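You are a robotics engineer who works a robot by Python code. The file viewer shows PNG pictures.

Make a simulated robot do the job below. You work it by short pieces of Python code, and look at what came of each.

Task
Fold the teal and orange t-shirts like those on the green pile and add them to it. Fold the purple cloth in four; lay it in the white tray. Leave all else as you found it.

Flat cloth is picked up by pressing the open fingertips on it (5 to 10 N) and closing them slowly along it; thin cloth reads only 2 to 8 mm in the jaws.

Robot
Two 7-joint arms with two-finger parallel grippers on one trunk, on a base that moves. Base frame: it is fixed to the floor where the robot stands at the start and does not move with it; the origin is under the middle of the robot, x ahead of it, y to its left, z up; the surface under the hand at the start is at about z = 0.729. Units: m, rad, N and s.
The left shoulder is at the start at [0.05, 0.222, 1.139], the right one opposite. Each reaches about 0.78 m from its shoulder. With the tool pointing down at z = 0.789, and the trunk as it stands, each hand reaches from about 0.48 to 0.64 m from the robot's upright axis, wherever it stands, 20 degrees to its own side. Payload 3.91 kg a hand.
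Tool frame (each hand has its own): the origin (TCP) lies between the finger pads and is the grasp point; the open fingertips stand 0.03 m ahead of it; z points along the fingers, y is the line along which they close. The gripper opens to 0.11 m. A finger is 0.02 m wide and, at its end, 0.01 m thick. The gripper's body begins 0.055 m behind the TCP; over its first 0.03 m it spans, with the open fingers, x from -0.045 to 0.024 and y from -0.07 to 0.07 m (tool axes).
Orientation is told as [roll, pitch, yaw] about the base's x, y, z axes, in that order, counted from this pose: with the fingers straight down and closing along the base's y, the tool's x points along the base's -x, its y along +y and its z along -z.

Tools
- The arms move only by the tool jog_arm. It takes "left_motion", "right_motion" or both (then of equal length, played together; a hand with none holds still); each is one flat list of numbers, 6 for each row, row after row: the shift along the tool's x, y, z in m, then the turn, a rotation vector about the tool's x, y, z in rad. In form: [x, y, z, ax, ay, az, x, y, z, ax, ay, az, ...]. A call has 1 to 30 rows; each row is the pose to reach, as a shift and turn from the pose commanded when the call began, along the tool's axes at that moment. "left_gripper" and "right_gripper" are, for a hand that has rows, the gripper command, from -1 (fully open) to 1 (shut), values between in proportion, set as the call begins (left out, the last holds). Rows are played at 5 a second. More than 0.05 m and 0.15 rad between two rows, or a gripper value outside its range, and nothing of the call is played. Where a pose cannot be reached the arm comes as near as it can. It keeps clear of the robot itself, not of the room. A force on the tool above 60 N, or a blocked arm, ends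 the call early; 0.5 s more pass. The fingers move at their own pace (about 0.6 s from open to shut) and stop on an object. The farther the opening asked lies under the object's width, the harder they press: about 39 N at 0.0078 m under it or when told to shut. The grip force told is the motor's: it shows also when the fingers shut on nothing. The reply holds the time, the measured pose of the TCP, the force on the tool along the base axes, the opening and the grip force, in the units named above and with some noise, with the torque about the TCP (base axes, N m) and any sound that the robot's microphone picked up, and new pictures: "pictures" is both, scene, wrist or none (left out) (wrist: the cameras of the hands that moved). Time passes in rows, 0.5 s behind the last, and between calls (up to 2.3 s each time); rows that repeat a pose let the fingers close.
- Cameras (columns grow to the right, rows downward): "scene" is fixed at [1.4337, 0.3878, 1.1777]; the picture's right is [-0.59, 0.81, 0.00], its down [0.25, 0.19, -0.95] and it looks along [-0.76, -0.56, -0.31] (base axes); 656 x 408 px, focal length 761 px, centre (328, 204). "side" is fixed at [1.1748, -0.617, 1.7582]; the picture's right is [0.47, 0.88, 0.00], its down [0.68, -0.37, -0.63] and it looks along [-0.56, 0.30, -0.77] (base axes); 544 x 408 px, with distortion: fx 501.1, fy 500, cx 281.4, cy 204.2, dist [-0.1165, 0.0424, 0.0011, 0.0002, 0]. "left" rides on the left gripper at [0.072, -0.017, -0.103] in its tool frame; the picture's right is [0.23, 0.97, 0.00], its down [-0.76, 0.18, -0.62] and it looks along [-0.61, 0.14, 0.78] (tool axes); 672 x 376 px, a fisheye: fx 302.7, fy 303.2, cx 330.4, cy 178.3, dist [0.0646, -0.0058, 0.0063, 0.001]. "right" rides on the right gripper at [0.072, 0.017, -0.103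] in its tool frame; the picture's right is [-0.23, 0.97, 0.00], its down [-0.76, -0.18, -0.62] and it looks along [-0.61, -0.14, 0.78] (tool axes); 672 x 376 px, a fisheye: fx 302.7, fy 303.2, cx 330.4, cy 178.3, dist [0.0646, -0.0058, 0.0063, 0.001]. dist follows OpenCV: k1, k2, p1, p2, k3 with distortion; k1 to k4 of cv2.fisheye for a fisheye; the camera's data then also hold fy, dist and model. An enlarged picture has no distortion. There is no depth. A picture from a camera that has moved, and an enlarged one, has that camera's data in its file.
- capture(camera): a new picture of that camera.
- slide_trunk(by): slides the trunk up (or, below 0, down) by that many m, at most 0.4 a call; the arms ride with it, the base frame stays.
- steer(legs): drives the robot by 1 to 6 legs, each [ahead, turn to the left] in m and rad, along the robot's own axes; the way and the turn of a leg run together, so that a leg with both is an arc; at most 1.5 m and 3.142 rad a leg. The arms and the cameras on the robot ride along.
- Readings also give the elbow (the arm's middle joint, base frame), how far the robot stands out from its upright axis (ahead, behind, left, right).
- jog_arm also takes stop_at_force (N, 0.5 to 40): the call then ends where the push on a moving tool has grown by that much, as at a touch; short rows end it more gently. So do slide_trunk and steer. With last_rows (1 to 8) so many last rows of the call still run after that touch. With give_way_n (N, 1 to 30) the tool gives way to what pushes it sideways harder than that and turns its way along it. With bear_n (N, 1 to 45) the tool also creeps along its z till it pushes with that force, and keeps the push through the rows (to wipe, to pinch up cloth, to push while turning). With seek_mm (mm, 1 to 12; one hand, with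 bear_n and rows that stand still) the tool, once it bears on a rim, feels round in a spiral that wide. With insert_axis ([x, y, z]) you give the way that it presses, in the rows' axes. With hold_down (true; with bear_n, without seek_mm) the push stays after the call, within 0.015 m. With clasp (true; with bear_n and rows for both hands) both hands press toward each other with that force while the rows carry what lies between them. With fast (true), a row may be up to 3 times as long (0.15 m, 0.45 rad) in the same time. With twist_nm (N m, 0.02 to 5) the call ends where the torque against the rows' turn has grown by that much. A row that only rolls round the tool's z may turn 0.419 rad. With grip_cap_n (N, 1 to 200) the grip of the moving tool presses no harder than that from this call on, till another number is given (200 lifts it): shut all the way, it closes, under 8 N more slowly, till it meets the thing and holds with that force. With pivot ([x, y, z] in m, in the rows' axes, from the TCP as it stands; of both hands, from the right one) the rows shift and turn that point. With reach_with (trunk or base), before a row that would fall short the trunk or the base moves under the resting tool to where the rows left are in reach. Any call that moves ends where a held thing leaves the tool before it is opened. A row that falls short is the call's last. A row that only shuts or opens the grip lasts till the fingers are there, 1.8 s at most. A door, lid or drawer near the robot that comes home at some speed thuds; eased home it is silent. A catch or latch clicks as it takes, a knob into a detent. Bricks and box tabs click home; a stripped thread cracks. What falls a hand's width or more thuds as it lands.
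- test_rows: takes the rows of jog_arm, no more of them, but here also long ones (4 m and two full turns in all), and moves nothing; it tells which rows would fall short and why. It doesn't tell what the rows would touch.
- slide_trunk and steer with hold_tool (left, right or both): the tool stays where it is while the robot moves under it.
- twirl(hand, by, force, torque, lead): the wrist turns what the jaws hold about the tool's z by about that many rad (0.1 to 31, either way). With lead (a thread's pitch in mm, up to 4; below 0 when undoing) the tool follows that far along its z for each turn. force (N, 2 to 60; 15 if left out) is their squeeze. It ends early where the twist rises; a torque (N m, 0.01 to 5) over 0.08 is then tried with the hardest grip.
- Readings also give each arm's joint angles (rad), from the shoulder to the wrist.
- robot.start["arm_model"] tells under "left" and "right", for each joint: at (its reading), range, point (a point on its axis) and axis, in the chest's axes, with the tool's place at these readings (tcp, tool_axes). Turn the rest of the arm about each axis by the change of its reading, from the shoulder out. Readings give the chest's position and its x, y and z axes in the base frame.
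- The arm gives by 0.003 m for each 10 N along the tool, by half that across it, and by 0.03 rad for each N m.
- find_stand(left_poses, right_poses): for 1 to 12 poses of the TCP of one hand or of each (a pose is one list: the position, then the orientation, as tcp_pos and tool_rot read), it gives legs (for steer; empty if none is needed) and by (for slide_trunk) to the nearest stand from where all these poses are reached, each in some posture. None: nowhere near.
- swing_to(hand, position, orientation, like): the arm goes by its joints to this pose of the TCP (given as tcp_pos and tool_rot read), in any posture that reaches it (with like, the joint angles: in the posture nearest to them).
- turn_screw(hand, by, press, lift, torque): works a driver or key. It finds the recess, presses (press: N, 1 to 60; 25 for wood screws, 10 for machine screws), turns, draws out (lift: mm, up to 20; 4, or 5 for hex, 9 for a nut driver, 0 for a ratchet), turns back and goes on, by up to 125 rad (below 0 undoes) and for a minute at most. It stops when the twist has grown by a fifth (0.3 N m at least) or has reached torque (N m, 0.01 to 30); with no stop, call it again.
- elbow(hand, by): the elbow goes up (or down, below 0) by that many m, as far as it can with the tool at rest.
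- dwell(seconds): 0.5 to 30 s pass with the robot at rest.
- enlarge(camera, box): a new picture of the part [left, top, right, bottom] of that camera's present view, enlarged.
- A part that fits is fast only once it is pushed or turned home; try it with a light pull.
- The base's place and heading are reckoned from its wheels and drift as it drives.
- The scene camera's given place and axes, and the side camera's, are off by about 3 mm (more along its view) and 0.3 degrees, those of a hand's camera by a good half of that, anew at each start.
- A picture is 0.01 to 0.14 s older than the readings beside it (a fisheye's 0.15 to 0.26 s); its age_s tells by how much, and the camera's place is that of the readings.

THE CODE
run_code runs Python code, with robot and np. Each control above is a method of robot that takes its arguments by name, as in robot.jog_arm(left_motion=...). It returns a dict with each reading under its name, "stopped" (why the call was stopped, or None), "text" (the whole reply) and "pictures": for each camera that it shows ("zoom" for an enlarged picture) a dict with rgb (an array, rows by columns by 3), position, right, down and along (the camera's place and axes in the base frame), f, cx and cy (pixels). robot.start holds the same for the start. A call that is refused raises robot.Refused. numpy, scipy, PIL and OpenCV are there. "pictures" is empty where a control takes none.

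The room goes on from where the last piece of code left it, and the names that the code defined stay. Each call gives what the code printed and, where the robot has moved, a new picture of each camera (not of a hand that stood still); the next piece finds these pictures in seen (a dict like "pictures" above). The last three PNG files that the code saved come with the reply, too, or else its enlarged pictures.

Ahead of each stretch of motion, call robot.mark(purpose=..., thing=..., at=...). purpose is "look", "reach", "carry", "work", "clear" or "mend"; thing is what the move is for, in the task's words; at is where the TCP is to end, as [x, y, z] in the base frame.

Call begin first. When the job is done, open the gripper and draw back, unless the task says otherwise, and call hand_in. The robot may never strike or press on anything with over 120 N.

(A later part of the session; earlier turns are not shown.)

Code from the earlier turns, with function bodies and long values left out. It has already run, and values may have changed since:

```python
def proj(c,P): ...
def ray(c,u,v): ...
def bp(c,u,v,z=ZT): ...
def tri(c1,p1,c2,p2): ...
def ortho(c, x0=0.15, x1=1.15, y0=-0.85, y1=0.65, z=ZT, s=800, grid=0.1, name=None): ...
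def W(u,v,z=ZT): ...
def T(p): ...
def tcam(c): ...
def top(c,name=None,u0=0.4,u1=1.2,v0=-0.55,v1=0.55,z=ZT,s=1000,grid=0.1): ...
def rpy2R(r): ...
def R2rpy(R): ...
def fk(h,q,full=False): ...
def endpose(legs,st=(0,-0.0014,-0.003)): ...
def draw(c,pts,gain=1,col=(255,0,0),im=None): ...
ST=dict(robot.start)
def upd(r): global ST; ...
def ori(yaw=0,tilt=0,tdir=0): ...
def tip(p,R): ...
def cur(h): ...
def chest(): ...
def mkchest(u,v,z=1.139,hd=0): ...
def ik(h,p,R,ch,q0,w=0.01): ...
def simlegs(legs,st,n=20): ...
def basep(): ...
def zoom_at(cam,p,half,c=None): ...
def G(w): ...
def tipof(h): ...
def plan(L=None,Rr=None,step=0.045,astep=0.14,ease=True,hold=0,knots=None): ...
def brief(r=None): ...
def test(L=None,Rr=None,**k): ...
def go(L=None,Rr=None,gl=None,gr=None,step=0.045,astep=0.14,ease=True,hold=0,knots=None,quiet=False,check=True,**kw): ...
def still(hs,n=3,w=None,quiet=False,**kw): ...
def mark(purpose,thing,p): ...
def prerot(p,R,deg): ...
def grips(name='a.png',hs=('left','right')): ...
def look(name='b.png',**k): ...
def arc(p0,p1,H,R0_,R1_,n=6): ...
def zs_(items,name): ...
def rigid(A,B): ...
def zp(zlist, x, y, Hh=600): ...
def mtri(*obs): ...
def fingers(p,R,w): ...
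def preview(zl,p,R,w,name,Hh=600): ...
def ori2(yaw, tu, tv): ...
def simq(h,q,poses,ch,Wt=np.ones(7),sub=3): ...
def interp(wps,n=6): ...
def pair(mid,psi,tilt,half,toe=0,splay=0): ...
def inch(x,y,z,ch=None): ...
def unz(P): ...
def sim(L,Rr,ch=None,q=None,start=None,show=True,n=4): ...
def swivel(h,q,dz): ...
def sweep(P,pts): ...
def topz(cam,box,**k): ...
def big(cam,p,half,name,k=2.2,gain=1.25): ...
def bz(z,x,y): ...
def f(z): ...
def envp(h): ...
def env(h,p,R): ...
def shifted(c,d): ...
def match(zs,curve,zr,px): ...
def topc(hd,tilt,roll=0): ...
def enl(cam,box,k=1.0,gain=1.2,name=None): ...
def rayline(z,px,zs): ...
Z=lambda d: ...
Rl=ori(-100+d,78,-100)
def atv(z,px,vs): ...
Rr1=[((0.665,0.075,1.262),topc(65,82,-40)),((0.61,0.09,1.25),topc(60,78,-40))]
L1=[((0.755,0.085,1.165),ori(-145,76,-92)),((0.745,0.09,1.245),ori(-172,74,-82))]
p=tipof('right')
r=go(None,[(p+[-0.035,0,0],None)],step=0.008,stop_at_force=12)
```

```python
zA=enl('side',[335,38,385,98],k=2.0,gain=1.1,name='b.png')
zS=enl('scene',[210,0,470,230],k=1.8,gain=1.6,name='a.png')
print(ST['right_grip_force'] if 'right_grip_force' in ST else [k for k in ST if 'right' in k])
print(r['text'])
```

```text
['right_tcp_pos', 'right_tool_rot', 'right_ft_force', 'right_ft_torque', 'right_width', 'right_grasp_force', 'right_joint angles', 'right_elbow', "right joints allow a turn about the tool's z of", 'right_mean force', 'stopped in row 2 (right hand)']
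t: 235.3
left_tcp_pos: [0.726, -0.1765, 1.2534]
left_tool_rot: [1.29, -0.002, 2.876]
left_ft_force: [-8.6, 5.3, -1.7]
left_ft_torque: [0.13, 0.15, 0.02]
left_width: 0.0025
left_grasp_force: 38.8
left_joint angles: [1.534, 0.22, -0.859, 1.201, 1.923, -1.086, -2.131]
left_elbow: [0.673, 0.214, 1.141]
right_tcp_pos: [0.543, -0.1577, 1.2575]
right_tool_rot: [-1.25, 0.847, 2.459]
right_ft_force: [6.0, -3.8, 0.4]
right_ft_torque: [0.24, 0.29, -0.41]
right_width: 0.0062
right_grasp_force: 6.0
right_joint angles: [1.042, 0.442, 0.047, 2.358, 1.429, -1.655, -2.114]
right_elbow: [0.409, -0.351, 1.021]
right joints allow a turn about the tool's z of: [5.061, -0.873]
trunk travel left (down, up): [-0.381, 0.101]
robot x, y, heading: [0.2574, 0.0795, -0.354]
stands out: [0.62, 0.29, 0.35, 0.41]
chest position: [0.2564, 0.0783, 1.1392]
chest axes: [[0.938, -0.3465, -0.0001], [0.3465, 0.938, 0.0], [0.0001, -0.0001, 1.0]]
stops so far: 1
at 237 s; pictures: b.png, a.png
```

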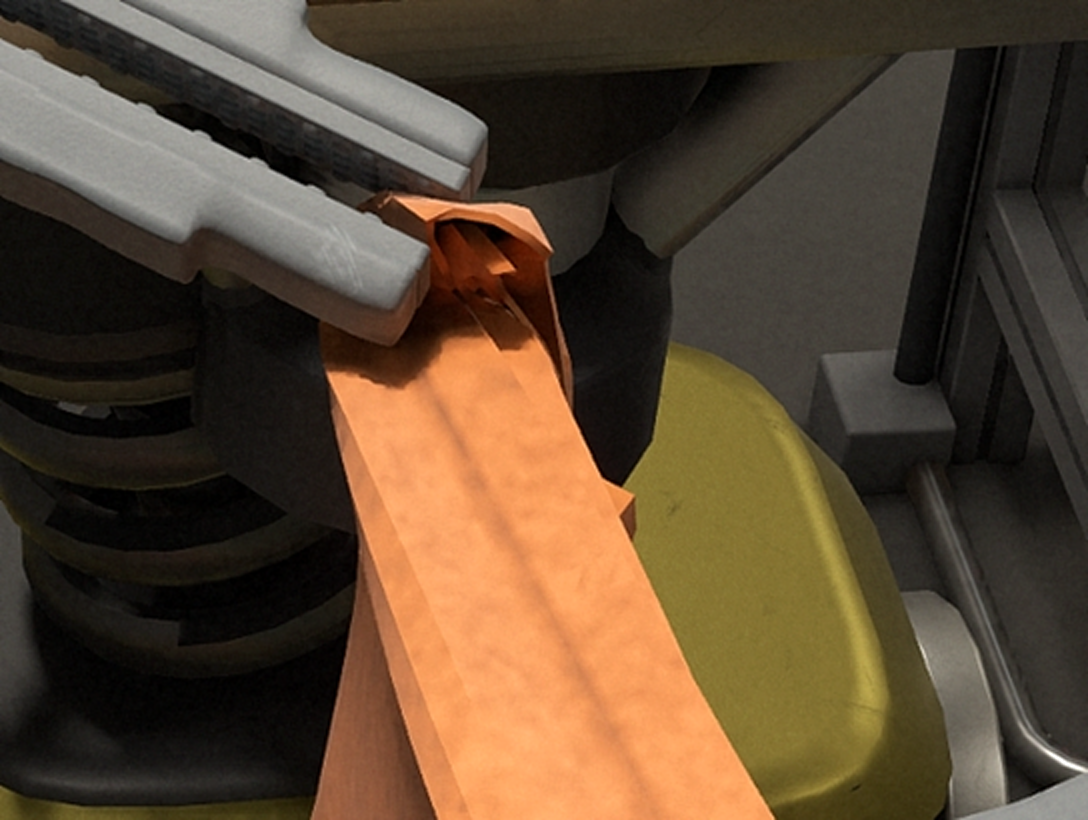

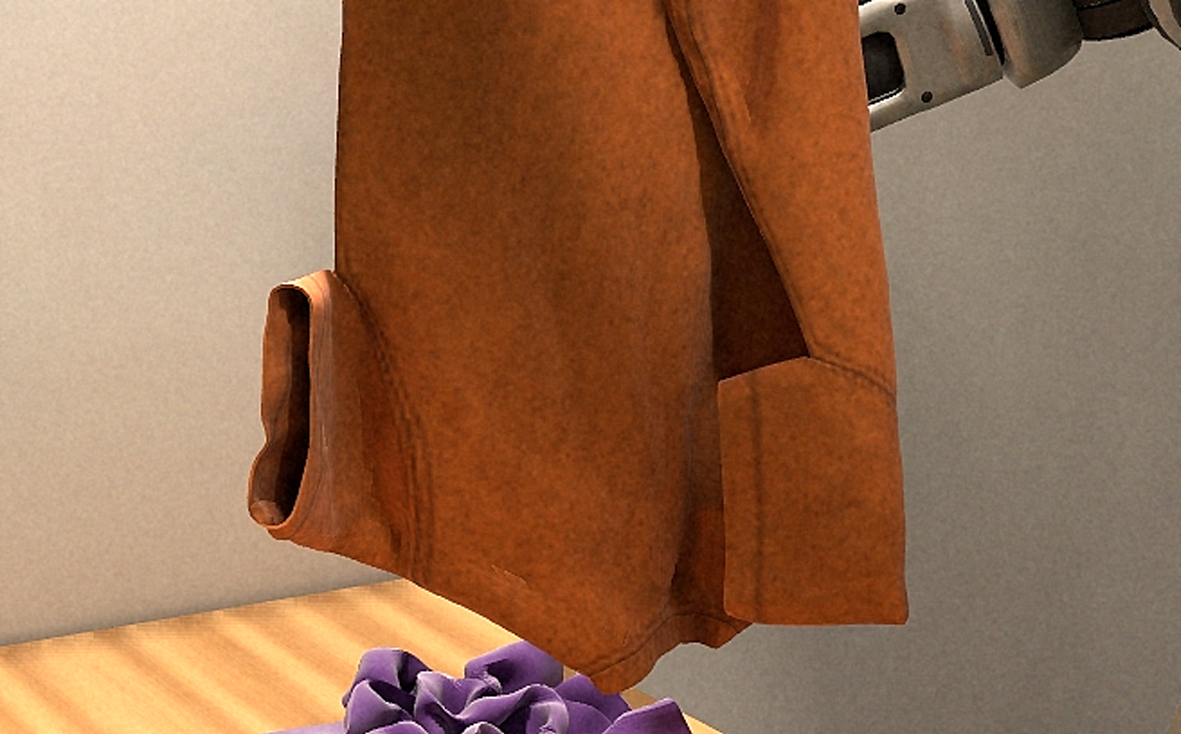

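```python
Rr1=[((0.62,0.088,1.235),None),((0.675,0.085,1.20),topc(58,80,-35))]
L1=[((0.74,0.09,1.26),None),((0.73,0.09,1.315),ori(-172,76,-80))]
q=sim(L1,Rr1,n=8)
mark('mend','orange t-shirt',(0.675,0.085,1.20))
r=go(L1,Rr1,step=0.035,quiet=True)
Rr2=[((0.674,0.084,1.20),None),((0.645,0.035,1.20),None),((0.62,-0.03,1.13),topc(45,82,-20)),((0.62,-0.05,1.06),topc(40,82,-10))]
sim(None,Rr2,n=8)
r=still(['right'],n=2,w=0.05,quiet=True,grip_cap_n=35)
r=go(None,Rr2[1:],step=0.04)
zS=enl('scene',[200,0,460,300],k=1.8,gain=1.6,name='a.png')
zA=enl('side',[290,40,430,280],k=2.0,name='b.png')
```

```text
left elbow v 0.454..0.458 zmin 1.143 err 0.0000 0.000 end q [ 1.67  0.21 -0.83  1.17  1.91 -1.09 -2.05] elb [0.536 0.454 1.18 ]
right elbow v -0.166..-0.153 zmin 0.965 err 0.0000 0.000 end q [ 0.82  0.39  0.01  2.15  1.28 -1.46 -2.59] elb [ 0.484 -0.153  0.965]
right elbow v -0.338..-0.153 zmin 0.890 err 0.0697 0.159 end q [-0.86  1.24  0.76  2.47  1.37 -0.23 -3.  ] elb [ 0.223 -0.336  1.073]
Traceback (most recent call last):
  File "code103", line 9, in <module>
    r=go(None,Rr2[1:],step=0.04)
  File "code13", line 46, in go
    if 'short' in t: raise RuntimeError(t)
                     ^^^^^^^^^^^^^^^^^^^^^
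RuntimeError: right hand would fall short: row 6, 7 (row 6: joint 7 at its end (1 is at the shoulder); short by 0.039 m and 0.105 rad; another posture of the arm reaches the last pose; with reach_with the robot looks for a place from which the rows are in reach)
at 240 s; pictures: scene, right, left, side
```

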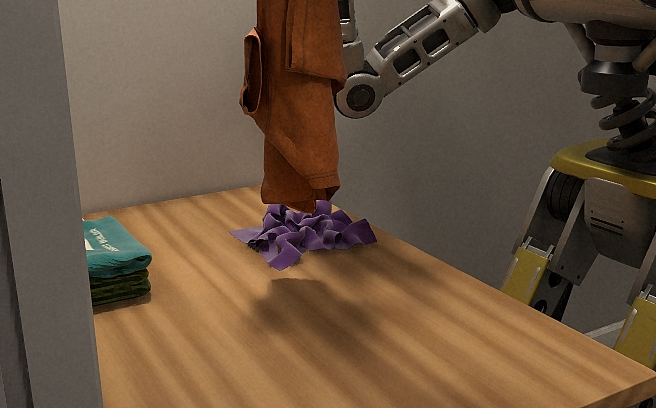

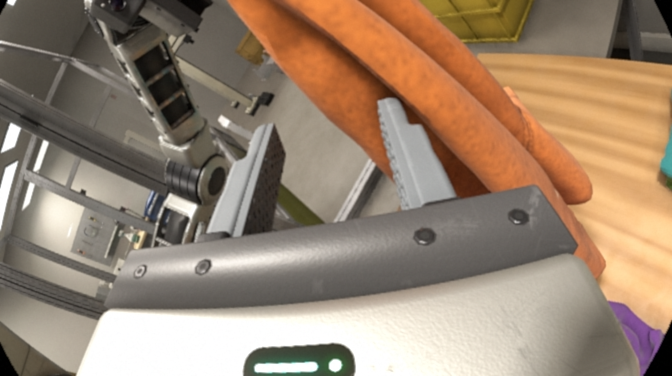

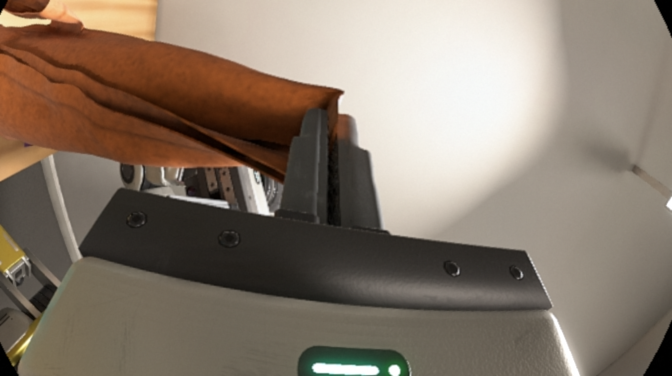

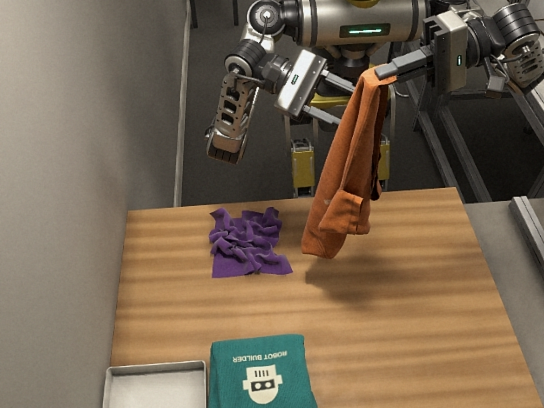

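```python
brief()
zS=enl('scene',[210,0,400,220],k=1.8,gain=1.7,name='a.png')
zA=enl('side',[290,50,420,270],k=2.0,name='b.png')
zL=enl('left',[0,0,340,200],k=1.6,gain=1.5,name='c.png')
```

```text
left tip [0.733 0.091 1.315] w 0.0025 F [-0.1  1.3 -1.7] elb [0.537 0.453 1.179] q [ 1.66  0.2  -0.83  1.17  1.9  -1.09 -2.04]
right tip [0.673 0.086 1.201] w 0.0502 F [ 0.7 -2.5  0.5] elb [ 0.484 -0.153  0.965] q [ 0.82  0.39  0.01  2.14  1.3  -1.45 -2.59]
t 239.6 chest [0.206 0.171 1.139] hd 2.4
at 243 s; pictures: a.png, b.png, c.png
```

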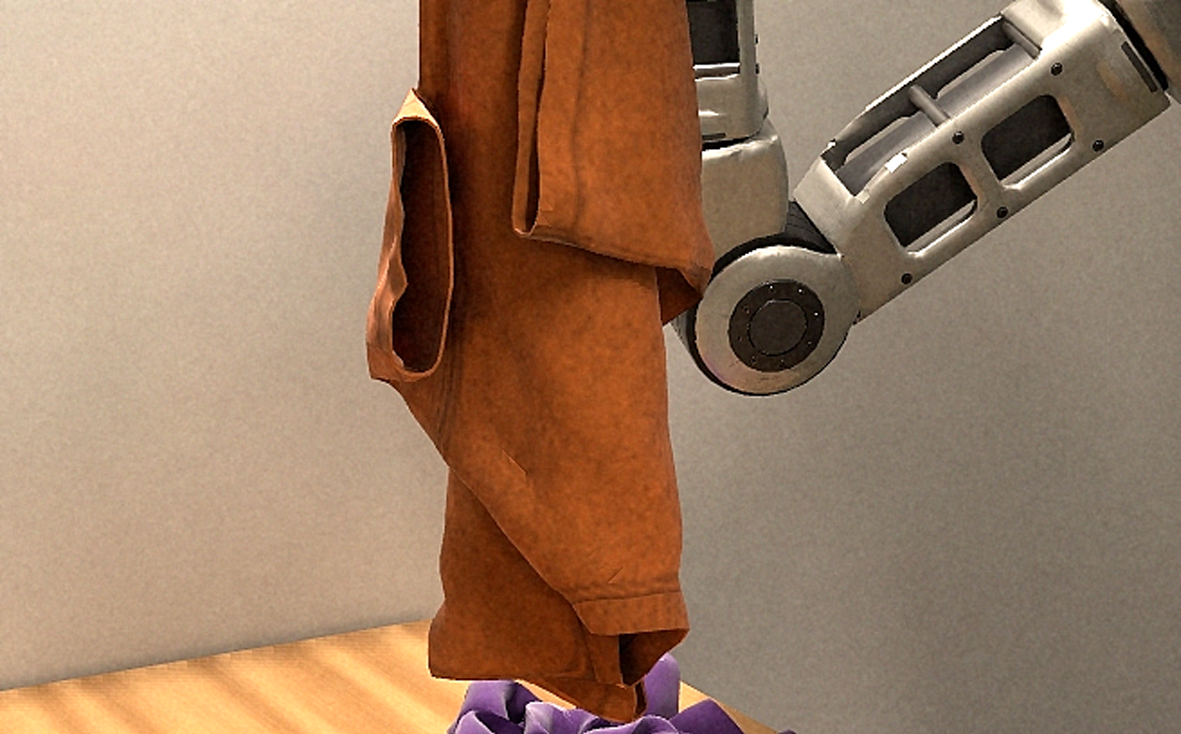

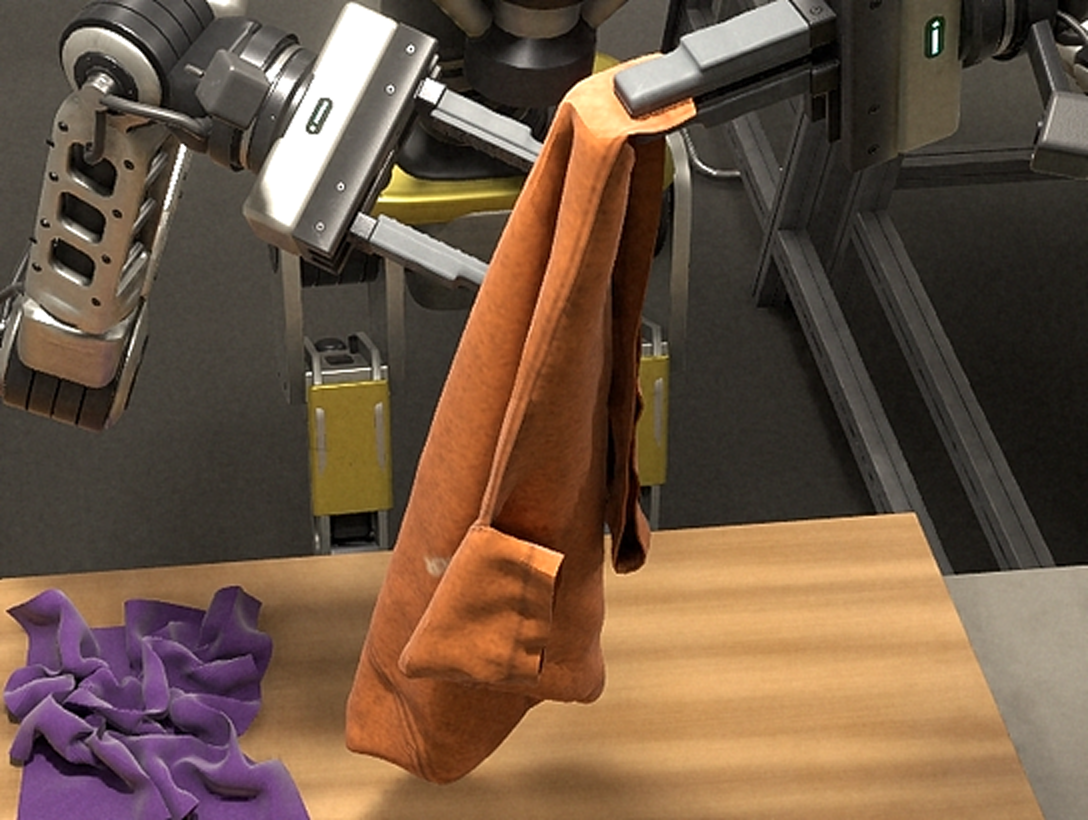

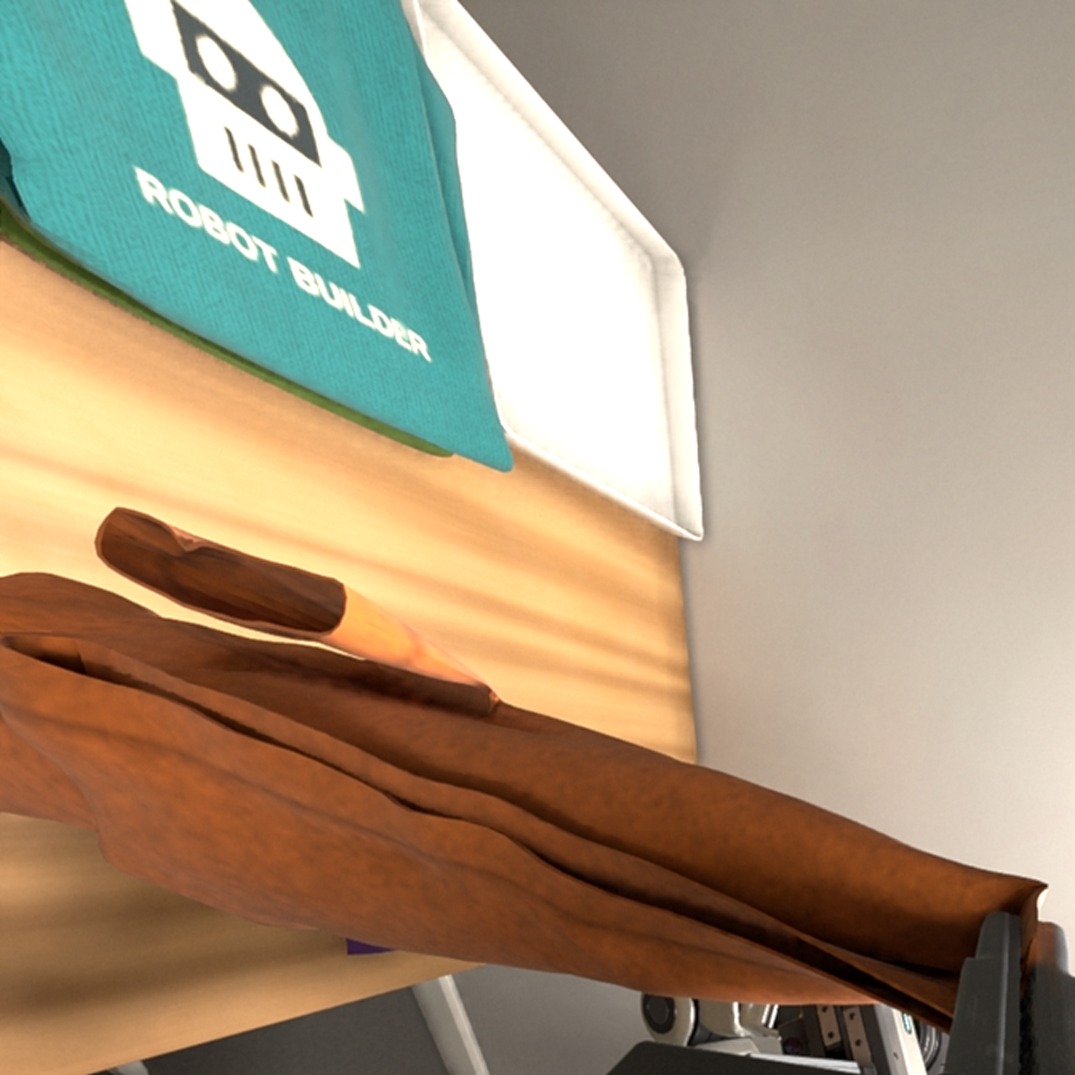

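```python
zA2=shifted(zA,(0.0,0.0085)); zS2=shifted(zS,(0.0,0.0085))
print('corner',mtri(bz(zA2,628,570),bz(zS2,527,235),bz(zL,5,643)))
print('cuff top',mtri(bz(zA2,562,555),bz(zS2,415,118),bz(zL,343,600)))
print('collar',mtri(bz(zA2,600,695),bz(zS2,655,632)))
print('low sleeve',mtri(bz(zA2,440,780),bz(zS2,432,675)))
zL2=enl('left',[0,90,170,250],k=1.4,gain=1.6,name='c.png')
zA3=enl('side',[350,130,410,220],k=2.0,gain=1.5,name='b.png')
for v in (0.06,0.09,0.12): print('kink',atv(zS2,(712,280),[v]),'body near edge',atv(zS2,(660,300),[v]),atv(zS2,(680,550),[v]))
```

```text
corner (array([0.753, 0.132, 1.045]), [0.0032, 0.0059, 0.0077])
cuff top (array([0.777, 0.088, 1.085]), [0.0019, 0.0024, 0.003])
collar (array([0.721, 0.145, 0.897]), [0.0068, 0.0068])
low sleeve (array([0.758, 0.046, 0.864]), [0.0015, 0.0015])
kink [[0.638, 0.06, 1.012]] body near edge [[0.662, 0.06, 1.006]] [[0.652, 0.06, 0.903]]
kink [[0.656, 0.09, 1.018]] body near edge [[0.68, 0.09, 1.012]] [[0.671, 0.09, 0.913]]
kink [[0.675, 0.12, 1.024]] body near edge [[0.698, 0.12, 1.018]] [[0.689, 0.12, 0.922]]
at 243 s; pictures: c.png, b.png
```

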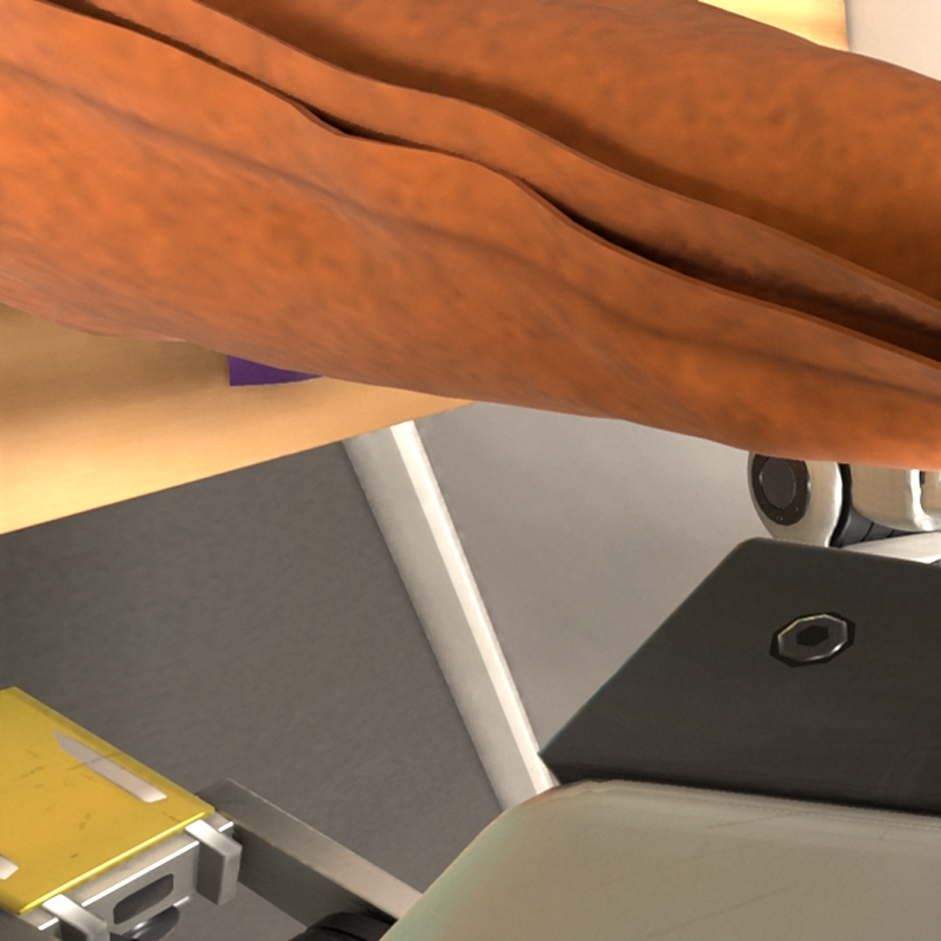

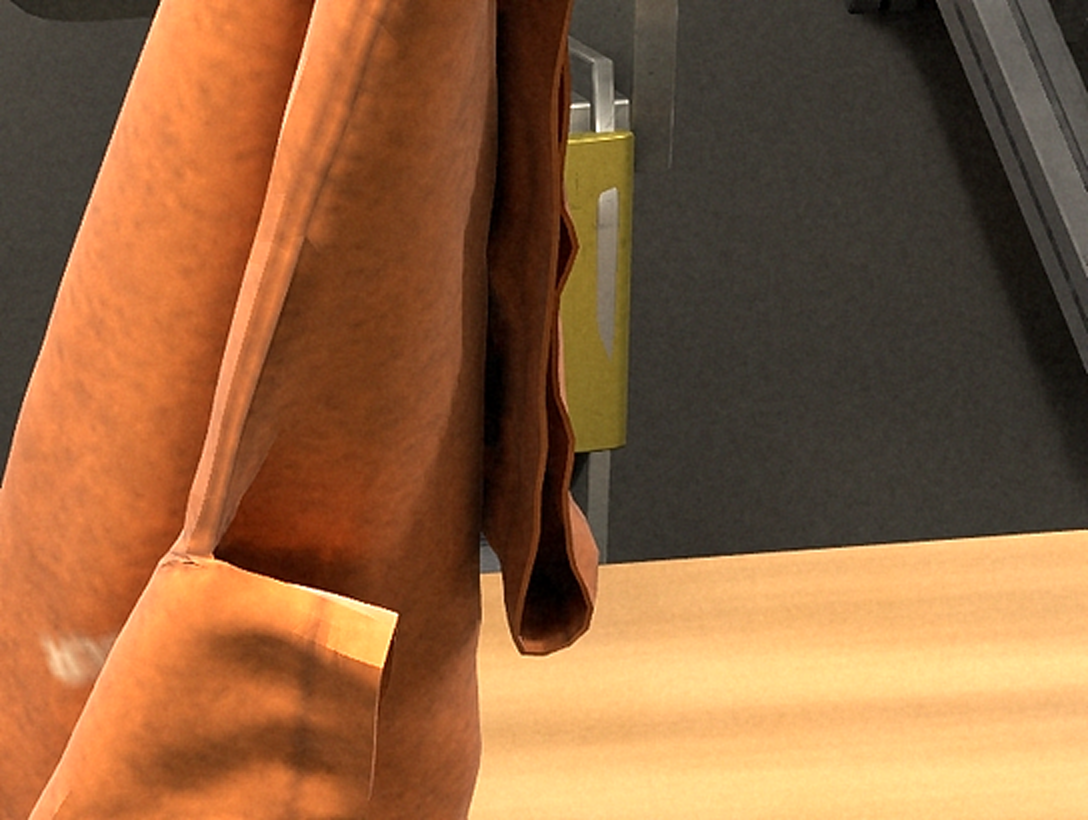

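```python
Rl0=cur('left')[1]; off=np.array([0.753,0.132,1.045])-tipof('left')
def trial(th,lt,rh,rt,roll,ltilt=76):
    lh=-80+th
    L1=[((tipof('left')+np.array(lt))/2,ori(-172+th/2,(76+ltilt)/2,-80+th/2)),(lt,ori(-172+th,ltilt,lh))]
    c=np.array(lt)+Z(th)@off; Rg=topc(rh,rt,roll)
    Rr1=[((0.63,0.04,1.17),topc(35,80,-30)),(c-0.09*Rg[:,2]+[0,0,0.02],Rg),(c+0.012*Rg[:,2],Rg)]
    print('th',th,'corner',c.round(3),'rel',rh-th); return sim(L1,Rr1,n=8)
for a in [(110,(0.80,0.16,1.27),-15,70,0),(120,(0.79,0.17,1.25),-15,65,0,65),(120,(0.79,0.15,1.25),-20,60,0,65),(130,(0.78,0.17,1.24),-10,60,0,60)]: trial(*a)
```

```text
th 110 corner [0.755 0.165 1.   ] rel -125
left elbow v 0.313..0.499 zmin 1.179 err 0.0000 0.000 end q [ 1.99 -0.25 -1.47  0.98  0.55 -1.81 -0.2 ] elb [0.509 0.313 1.256]
right elbow v -0.223..0.031 zmin 0.908 err 0.0259 0.003 end q [ 0.7  -0.06 -0.88  1.75 -0.61 -1.68 -2.18] elb [ 0.464 -0.008  0.92 ]
th 120 corner [0.745 0.167 0.98 ] rel -135
left elbow v 0.278..0.498 zmin 1.181 err 0.0000 0.000 end q [ 2.04 -0.38 -1.51  0.69  0.76 -1.87 -0.19] elb [0.492 0.278 1.263]
right elbow v -0.223..0.047 zmin 0.907 err 0.0258 0.003 end q [ 0.62 -0.11 -0.82  1.76 -0.63 -1.68 -2.24] elb [0.445 0.007 0.907]
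th 120 corner [0.745 0.147 0.98 ] rel -140
left elbow v 0.273..0.495 zmin 1.181 err 0.0392 0.132 end q [ 2.15 -0.39 -1.81  0.61  1.14 -1.82 -0.08] elb [0.479 0.273 1.282]
right elbow v -0.223..-0.038 zmin 0.933 err 0.0242 0.003 end q [ 1.69  0.17 -1.88  1.75  0.69 -1.72 -1.12] elb [ 0.562 -0.067  1.169]
th 130 corner [0.736 0.159 0.97 ] rel -140
left elbow v 0.271..0.497 zmin 1.182 err 0.0227 0.004 end q [ 2.11 -0.4  -1.7   0.62  1.06 -1.93 -0.07] elb [0.482 0.271 1.274]
right elbow v -0.223..0.045 zmin 0.894 err 0.0248 0.003 end q [ 0.54 -0.12 -0.72  1.85 -0.56 -1.65 -2.39] elb [0.427 0.007 0.894]
at 243 s; pictures: none, as the robot has not moved
```

```python
def trialS(lt,yaw,ltilt,ltd,rh,rt,roll=0):
    th=yaw+172
    L1=[((0.745,0.11,1.28),ori(-130,58,-62)),((0.755,0.135,1.24),ori(-85,42,-45)),(lt,ori(yaw,ltilt,ltd))]
    c=np.array(lt)+Z(th)@off; Rg=topc(rh,rt,roll)
    Rr1=[((0.645,0.035,1.18),topc(45,78,-35)),((0.635,0.03,1.08),topc(28,70,-20)),(c-0.09*Rg[:,2]+[0,-0.01,0.0],Rg)]
    print('th',th,'corner',c.round(3),'rel',rh-th); q=sim(L1,Rr1,n=8); sim(None,[(c+0.02*Rg[:,2],Rg)],q=q); return L1,Rr1
for a in [((0.765,0.15,1.225),-25,38,-30,5,62),((0.75,0.14,1.225),-25,35,-30,5,62),((0.77,0.12,1.225),-25,42,-30,0,65)]: L1,Rr1=trialS(*a)
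```

```text
th 147 corner [0.726 0.127 0.955] rel -142
left elbow v 0.438..0.471 zmin 1.184 err 0.0000 0.000 end q [ 2.02  0.17 -1.34  1.18  1.55 -1.43  0.6 ] elb [0.511 0.438 1.271]
right elbow v -0.263..0.014 zmin 0.854 err 0.0329 0.004 end q [ 0.16 -0.17 -0.58  2.44 -0.51 -1.63 -2.94] elb [0.326 0.014 0.854]
right elbow v 0.008..0.011 zmin 0.854 err 0.0000 0.000 end q [ 0.26 -0.15 -0.44  2.05 -0.39 -1.32 -2.85] elb [0.357 0.008 0.861]
th 147 corner [0.711 0.117 0.955] rel -142
left elbow v 0.426..0.471 zmin 1.184 err 0.0000 0.000 end q [ 2.04  0.13 -1.34  1.15  1.59 -1.48  0.62] elb [0.509 0.426 1.278]
right elbow v -0.263..0.017 zmin 0.851 err 0.0368 0.004 end q [ 0.11 -0.17 -0.58  2.51 -0.52 -1.63 -2.98] elb [0.311 0.014 0.851]
right elbow v 0.008..0.011 zmin 0.851 err 0.0000 0.000 end q [ 0.21 -0.15 -0.43  2.12 -0.39 -1.33 -2.89] elb [0.342 0.008 0.856]
th 147 corner [0.731 0.097 0.955] rel -147
left elbow v 0.423..0.471 zmin 1.184 err 0.0000 0.000 end q [ 2.01  0.12 -1.34  1.18  1.49 -1.36  0.65] elb [0.514 0.423 1.269]
right elbow v -0.263..0.014 zmin 0.850 err 0.0351 0.004 end q [ 0.07 -0.17 -0.55  2.46 -0.6  -1.51 -2.92] elb [0.302 0.014 0.85 ]
right elbow v 0.007..0.011 zmin 0.850 err 0.0000 0.000 end q [ 0.22 -0.15 -0.39  2.07 -0.46 -1.25 -2.83] elb [0.345 0.007 0.857]
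at 243 s; pictures: none, as the robot has not moved
```

```python
def trialS(lt,yaw,ltilt,ltd,rh,rt):
    th=yaw+172
    L1=[((0.745,0.11,1.28),ori(-172+th*0.3,58,-62)),((0.755,0.14,1.24),ori(-172+th*0.63,44,-45)),(lt,ori(yaw,ltilt,ltd))]
    c=np.array(lt)+Z(th)@off; Rg=ori(rh,rt,rh)
    Rr1=[((0.655,0.035,1.17),ori(145,76,42)),((0.655,0.04,1.08),ori(85,66,30)),(c-0.085*Rg[:,2]+[0,-0.005,0.0],Rg)]
    print('th',th,'corner',c.round(3),'rel',rh-th); q=sim(L1,Rr1,n=8); sim(None,[(c+0.02*Rg[:,2],Rg)],q=q); return L1,Rr1
for a in [((0.775,0.17,1.225),-15,40,-28,15,55),((0.775,0.17,1.225),-10,40,-28,20,60)]: L1,Rr1=trialS(*a)
test(L1,Rr1,astep=0.146)
```

```text
th 157 corner [0.74  0.14  0.955] rel -142
left elbow v 0.455..0.472 zmin 1.183 err 0.0000 0.000 end q [ 2.01  0.23 -1.34  1.22  1.52 -1.4   0.76] elb [0.51  0.455 1.267]
right elbow v -0.155..0.077 zmin 0.874 err 0.0035 0.000 end q [ 0.27 -0.4  -0.31  2.35 -0.33 -1.73 -0.18] elb [0.351 0.077 0.882]
right elbow v 0.068..0.074 zmin 0.881 err 0.0000 0.000 end q [ 0.31 -0.37 -0.22  1.98 -0.25 -1.39 -0.11] elb [0.364 0.068 0.883]
th 162 corner [0.743 0.138 0.955] rel -142
left elbow v 0.455..0.472 zmin 1.183 err 0.0000 0.000 end q [ 2.01  0.23 -1.35  1.22  1.52 -1.4   0.85] elb [0.509 0.455 1.267]
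right elbow v -0.155..0.071 zmin 0.867 err 0.0028 0.000 end q [ 0.18 -0.39 -0.21  2.4  -0.15 -1.61 -0.3 ] elb [0.329 0.071 0.873]
right elbow v 0.069..0.070 zmin 0.873 err 0.0001 0.000 end q [ 0.27 -0.38 -0.15  2.   -0.12 -1.28 -0.27] elb [0.352 0.069 0.879]
{'left': 21, 'right': 21} right hand would fall short: row 13, 14, 15, 16, 17 (row 13: joint 4 at its end (1 is at the shoulder); short by 0.013 m and 0.14 rad; another posture of the arm reaches the last pose; with reach_with the robot looks for a place from which the rows are in reach)
at 243 s; pictures: scene, side
```

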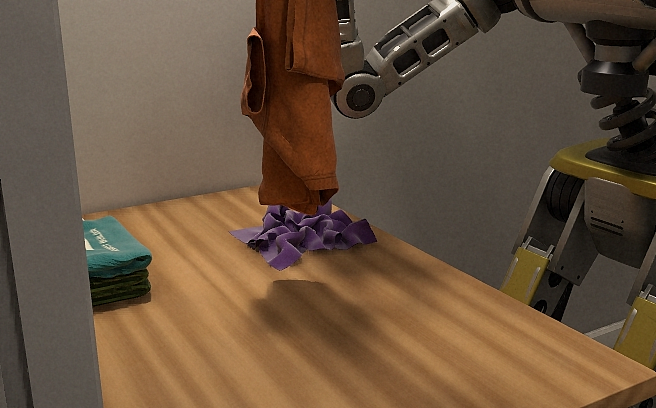

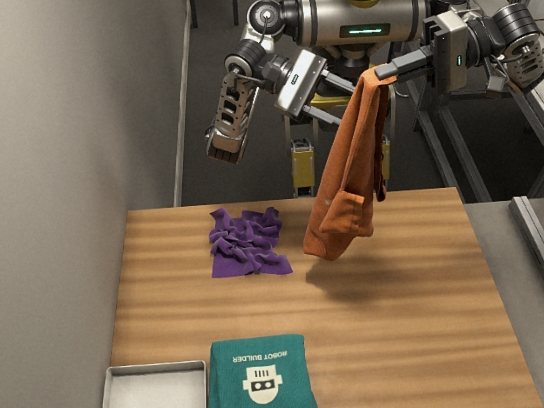

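```python
q0=np.array(ST['right_joint angles'])
for dz in (0.08,0.14,0.2):
    qs=swivel('right',q0,dz); P,Rt,pts,ax=fk('right',qs,True); ch=chest(); print(dz,qs.round(2),(ch[0]+ch[1]@pts[3]).round(3))
    q=sim(None,Rr1,q={'right':qs},n=8)
```

```text
0.08 [ 0.94  0.92 -0.39  2.14  1.55 -0.91 -2.51] [ 0.437 -0.273  1.044]
right elbow v -0.309..-0.120 zmin 0.886 err 0.0028 0.000 end q [ 0.44  0.3  -0.53  2.4   0.15 -1.61  0.45] elb [ 0.407 -0.12   0.886]
0.14 [ 1.21  1.13 -0.77  2.14  1.7  -0.65 -2.53] [ 0.412 -0.306  1.103]
right elbow v -0.335..-0.193 zmin 0.948 err 0.0028 0.000 end q [ 0.68  0.58 -0.78  2.4   0.28 -1.53  0.81] elb [ 0.444 -0.193  0.948]
0.2 [ 1.76  1.24 -1.41  2.14  1.92 -0.42 -2.64] [ 0.389 -0.319  1.163]
right elbow v -0.338..-0.239 zmin 1.044 err 0.0028 0.000 end q [ 1.1   0.79 -1.22  2.4   0.38 -1.4   1.19] elb [ 0.475 -0.239  1.044]
at 243 s; pictures: none, as the robot has not moved
```

```python
lt=(0.775,0.17,1.235); yaw=-12; th=yaw+172; rh=18
L1=[((0.755,0.125,1.29),ori(-172+th*0.3,58,-62)),((0.768,0.155,1.255),ori(-172+th*0.63,45,-45)),(lt,ori(yaw,40,-28))]
c=np.array(lt)+Z(th)@off; Rg=ori(rh,56,rh)
Rr1=[((0.665,0.06,1.17),ori(150,74,50)),((0.665,0.08,1.085),ori(85,62,38)),(c-0.085*Rg[:,2]+[0,-0.005,0.0],Rg)]
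qs=swivel('right',q0,0.13); sim(L1,Rr1,q={'right':qs,'left':ST['left_joint angles']},n=8); print(c,Rr1[-1][0])
mark('reach','orange t-shirt',c)
r=upd(robot.elbow(hand='right',by=0.13)); brief(r)
test(L1,Rr1,astep=0.146)
```

```text
left elbow v 0.451..0.473 zmin 1.184 err 0.0000 0.000 end q [ 2.03  0.21 -1.34  1.19  1.54 -1.41  0.79] elb [0.508 0.451 1.273]
right elbow v -0.320..-0.187 zmin 0.981 err 0.0000 0.000 end q [ 0.87  0.57 -0.87  2.37  0.4  -1.65  0.91] elb [ 0.478 -0.187  0.981]
[0.742 0.139 0.965] [0.675 0.112 1.013]
left tip [0.733 0.091 1.315] w 0.0025 F [-0.4  0.9 -0.4] elb [0.537 0.453 1.179] q [ 1.66  0.2  -0.83  1.16  1.9  -1.09 -2.05]
right tip [0.673 0.086 1.201] w 0.0502 F [ 0.1 -1.5 -0.6] elb [ 0.418 -0.301  1.09 ] q [ 1.14  1.09 -0.66  2.15  1.65 -0.72 -2.49]
t 245.1 chest [0.206 0.171 1.138] hd 2.4
{'left': 21, 'right': 21} every row is in reach
at 245 s; pictures: scene, side
```

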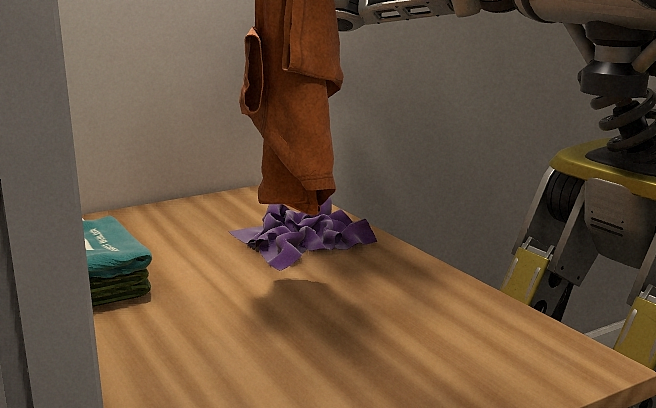

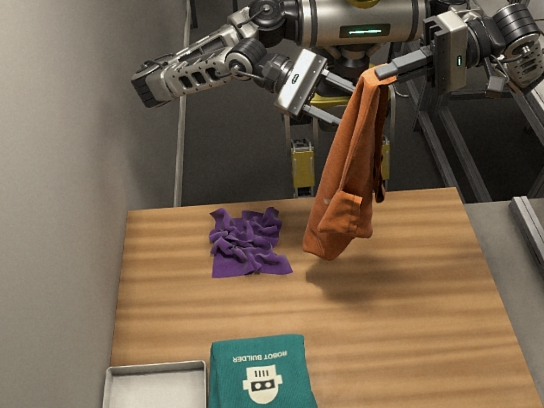

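```python
r=go(L1,Rr1,gr=0.045,astep=0.146,hold=2)
zS=enl('scene',[240,0,460,300],k=1.8,gain=1.7,name='a.png')
zA=enl('side',[310,60,470,300],k=2.0,name='b.png')
zR=enl('right',[200,0,460,220],k=1.5,gain=1.3,name='c.png')
```

```text
left tip [0.775 0.169 1.236] w 0.0025 F [ 1.2  0.9 -0.4] elb [0.508 0.45  1.272] q [ 2.02  0.21 -1.34  1.18  1.53 -1.42  0.79]
right tip [0.675 0.112 1.01 ] w 0.045 F [-1.6 -1.8 -1.3] elb [ 0.473 -0.183  0.973] q [ 0.83  0.55 -0.84  2.37  0.38 -1.65  0.88]
t 250.1 chest [0.206 0.171 1.139] hd 2.4
  >> ["left joints allow a turn about the tool's z of: [3.665, -2.094]", "right joints allow a turn about the tool's z of: [2.269, -5.236]"]
at 251 s; pictures: scene, right, left, side, a.png, b.png, c.png
```

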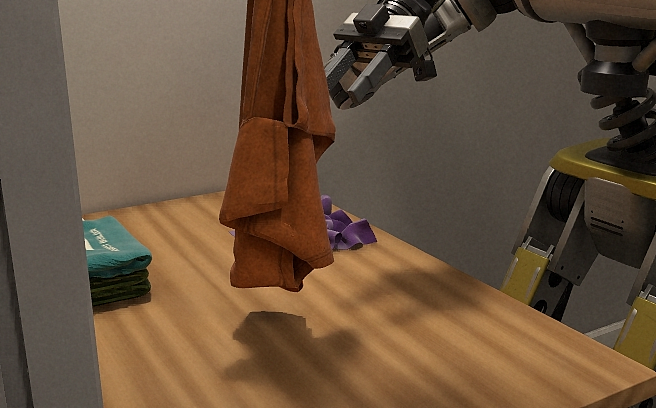

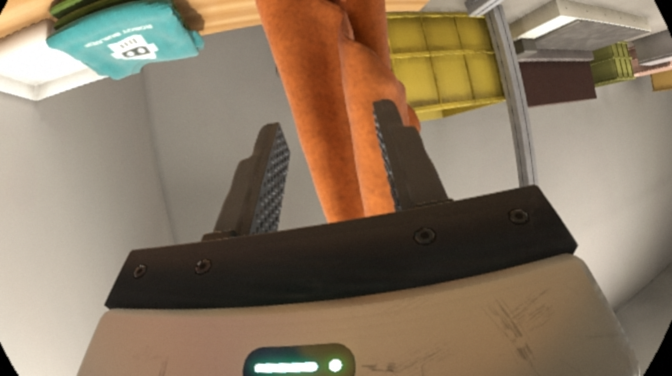

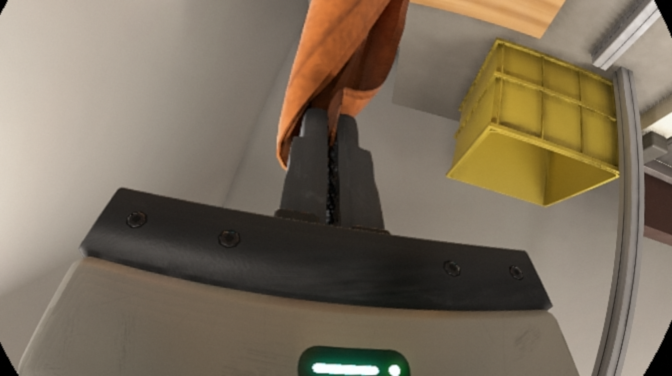

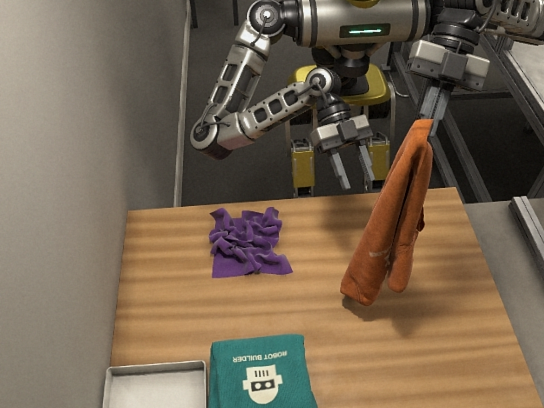

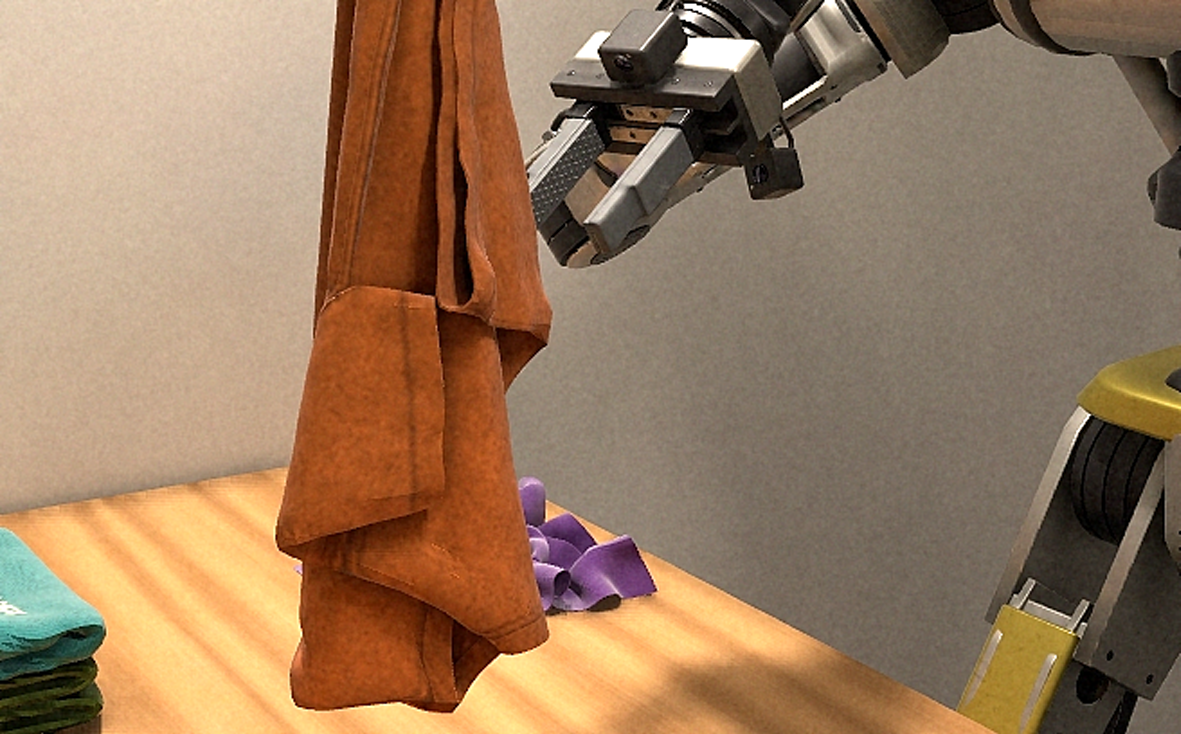

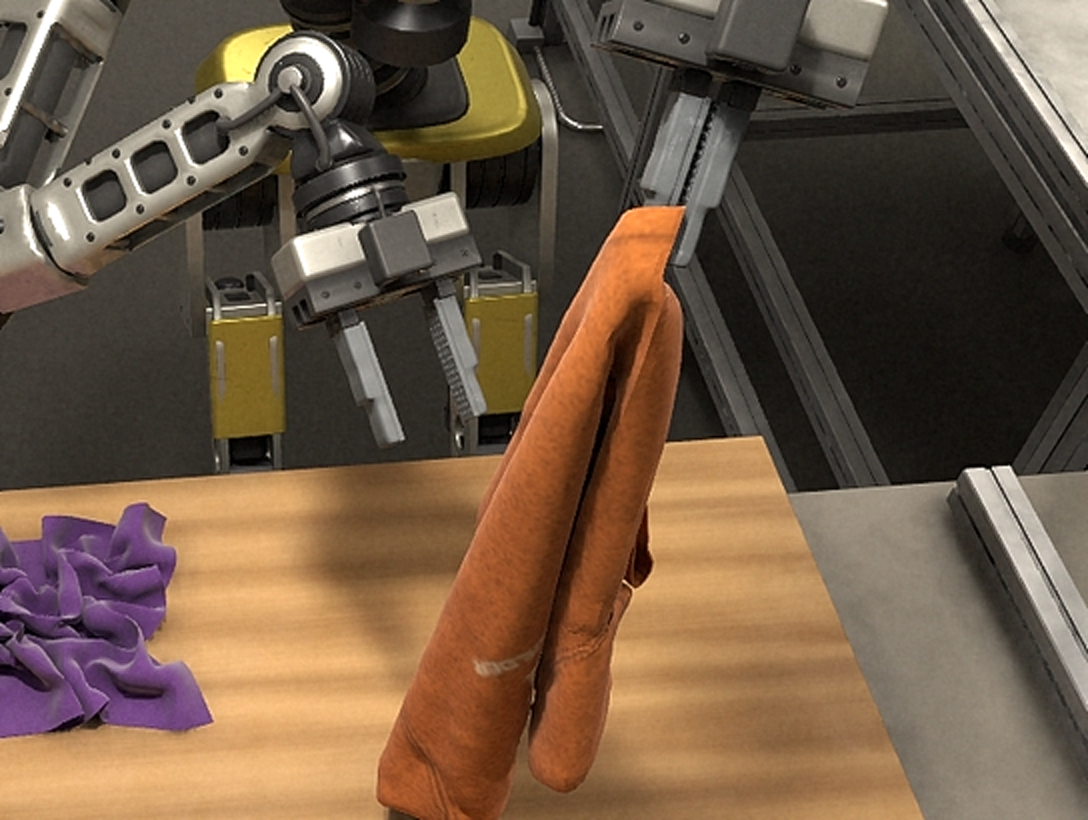

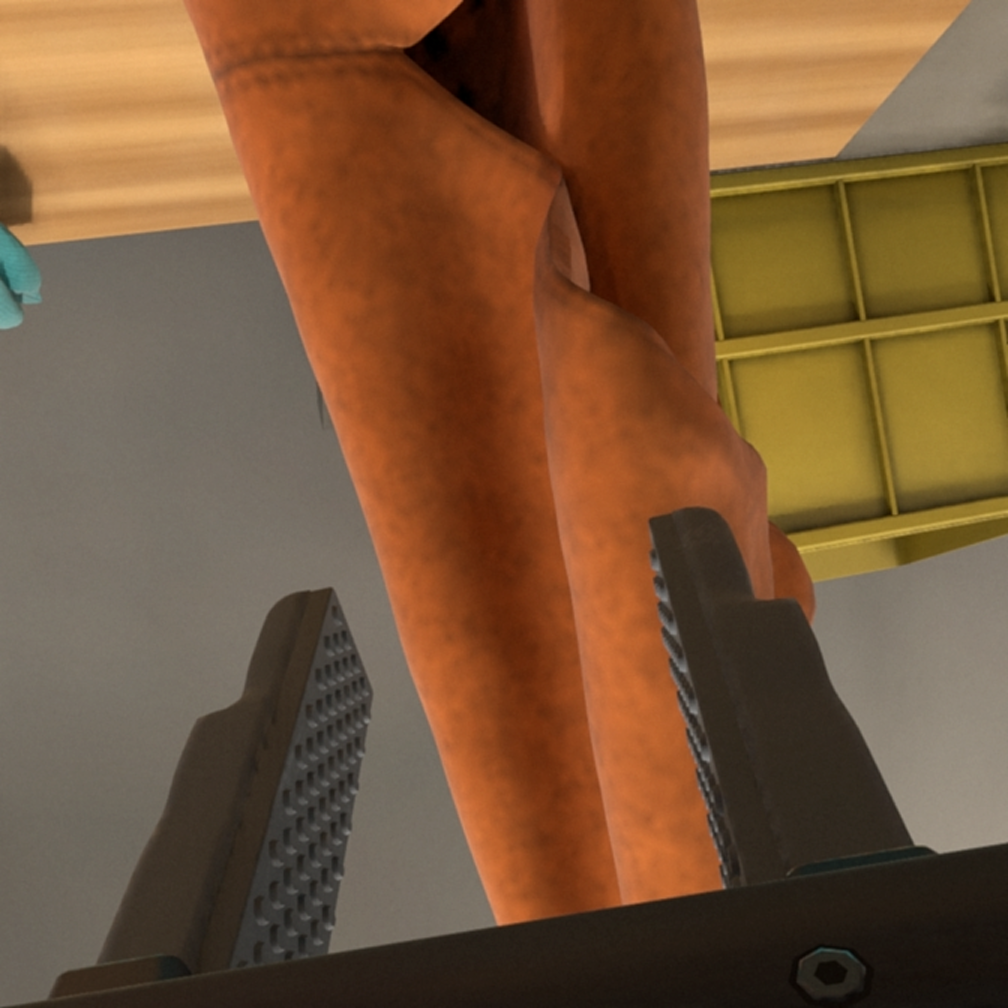

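```python
zS=enl('scene',[265,70,355,160],k=1.6,gain=1.7,name='a.png')
zA=enl('side',[400,185,445,240],k=1.6,gain=1.6,name='b.png')
zR=enl('right',[310,10,440,160],k=1.3,gain=1.4,name='c.png')
```

```text
at 253 s; pictures: a.png, b.png, c.png
```

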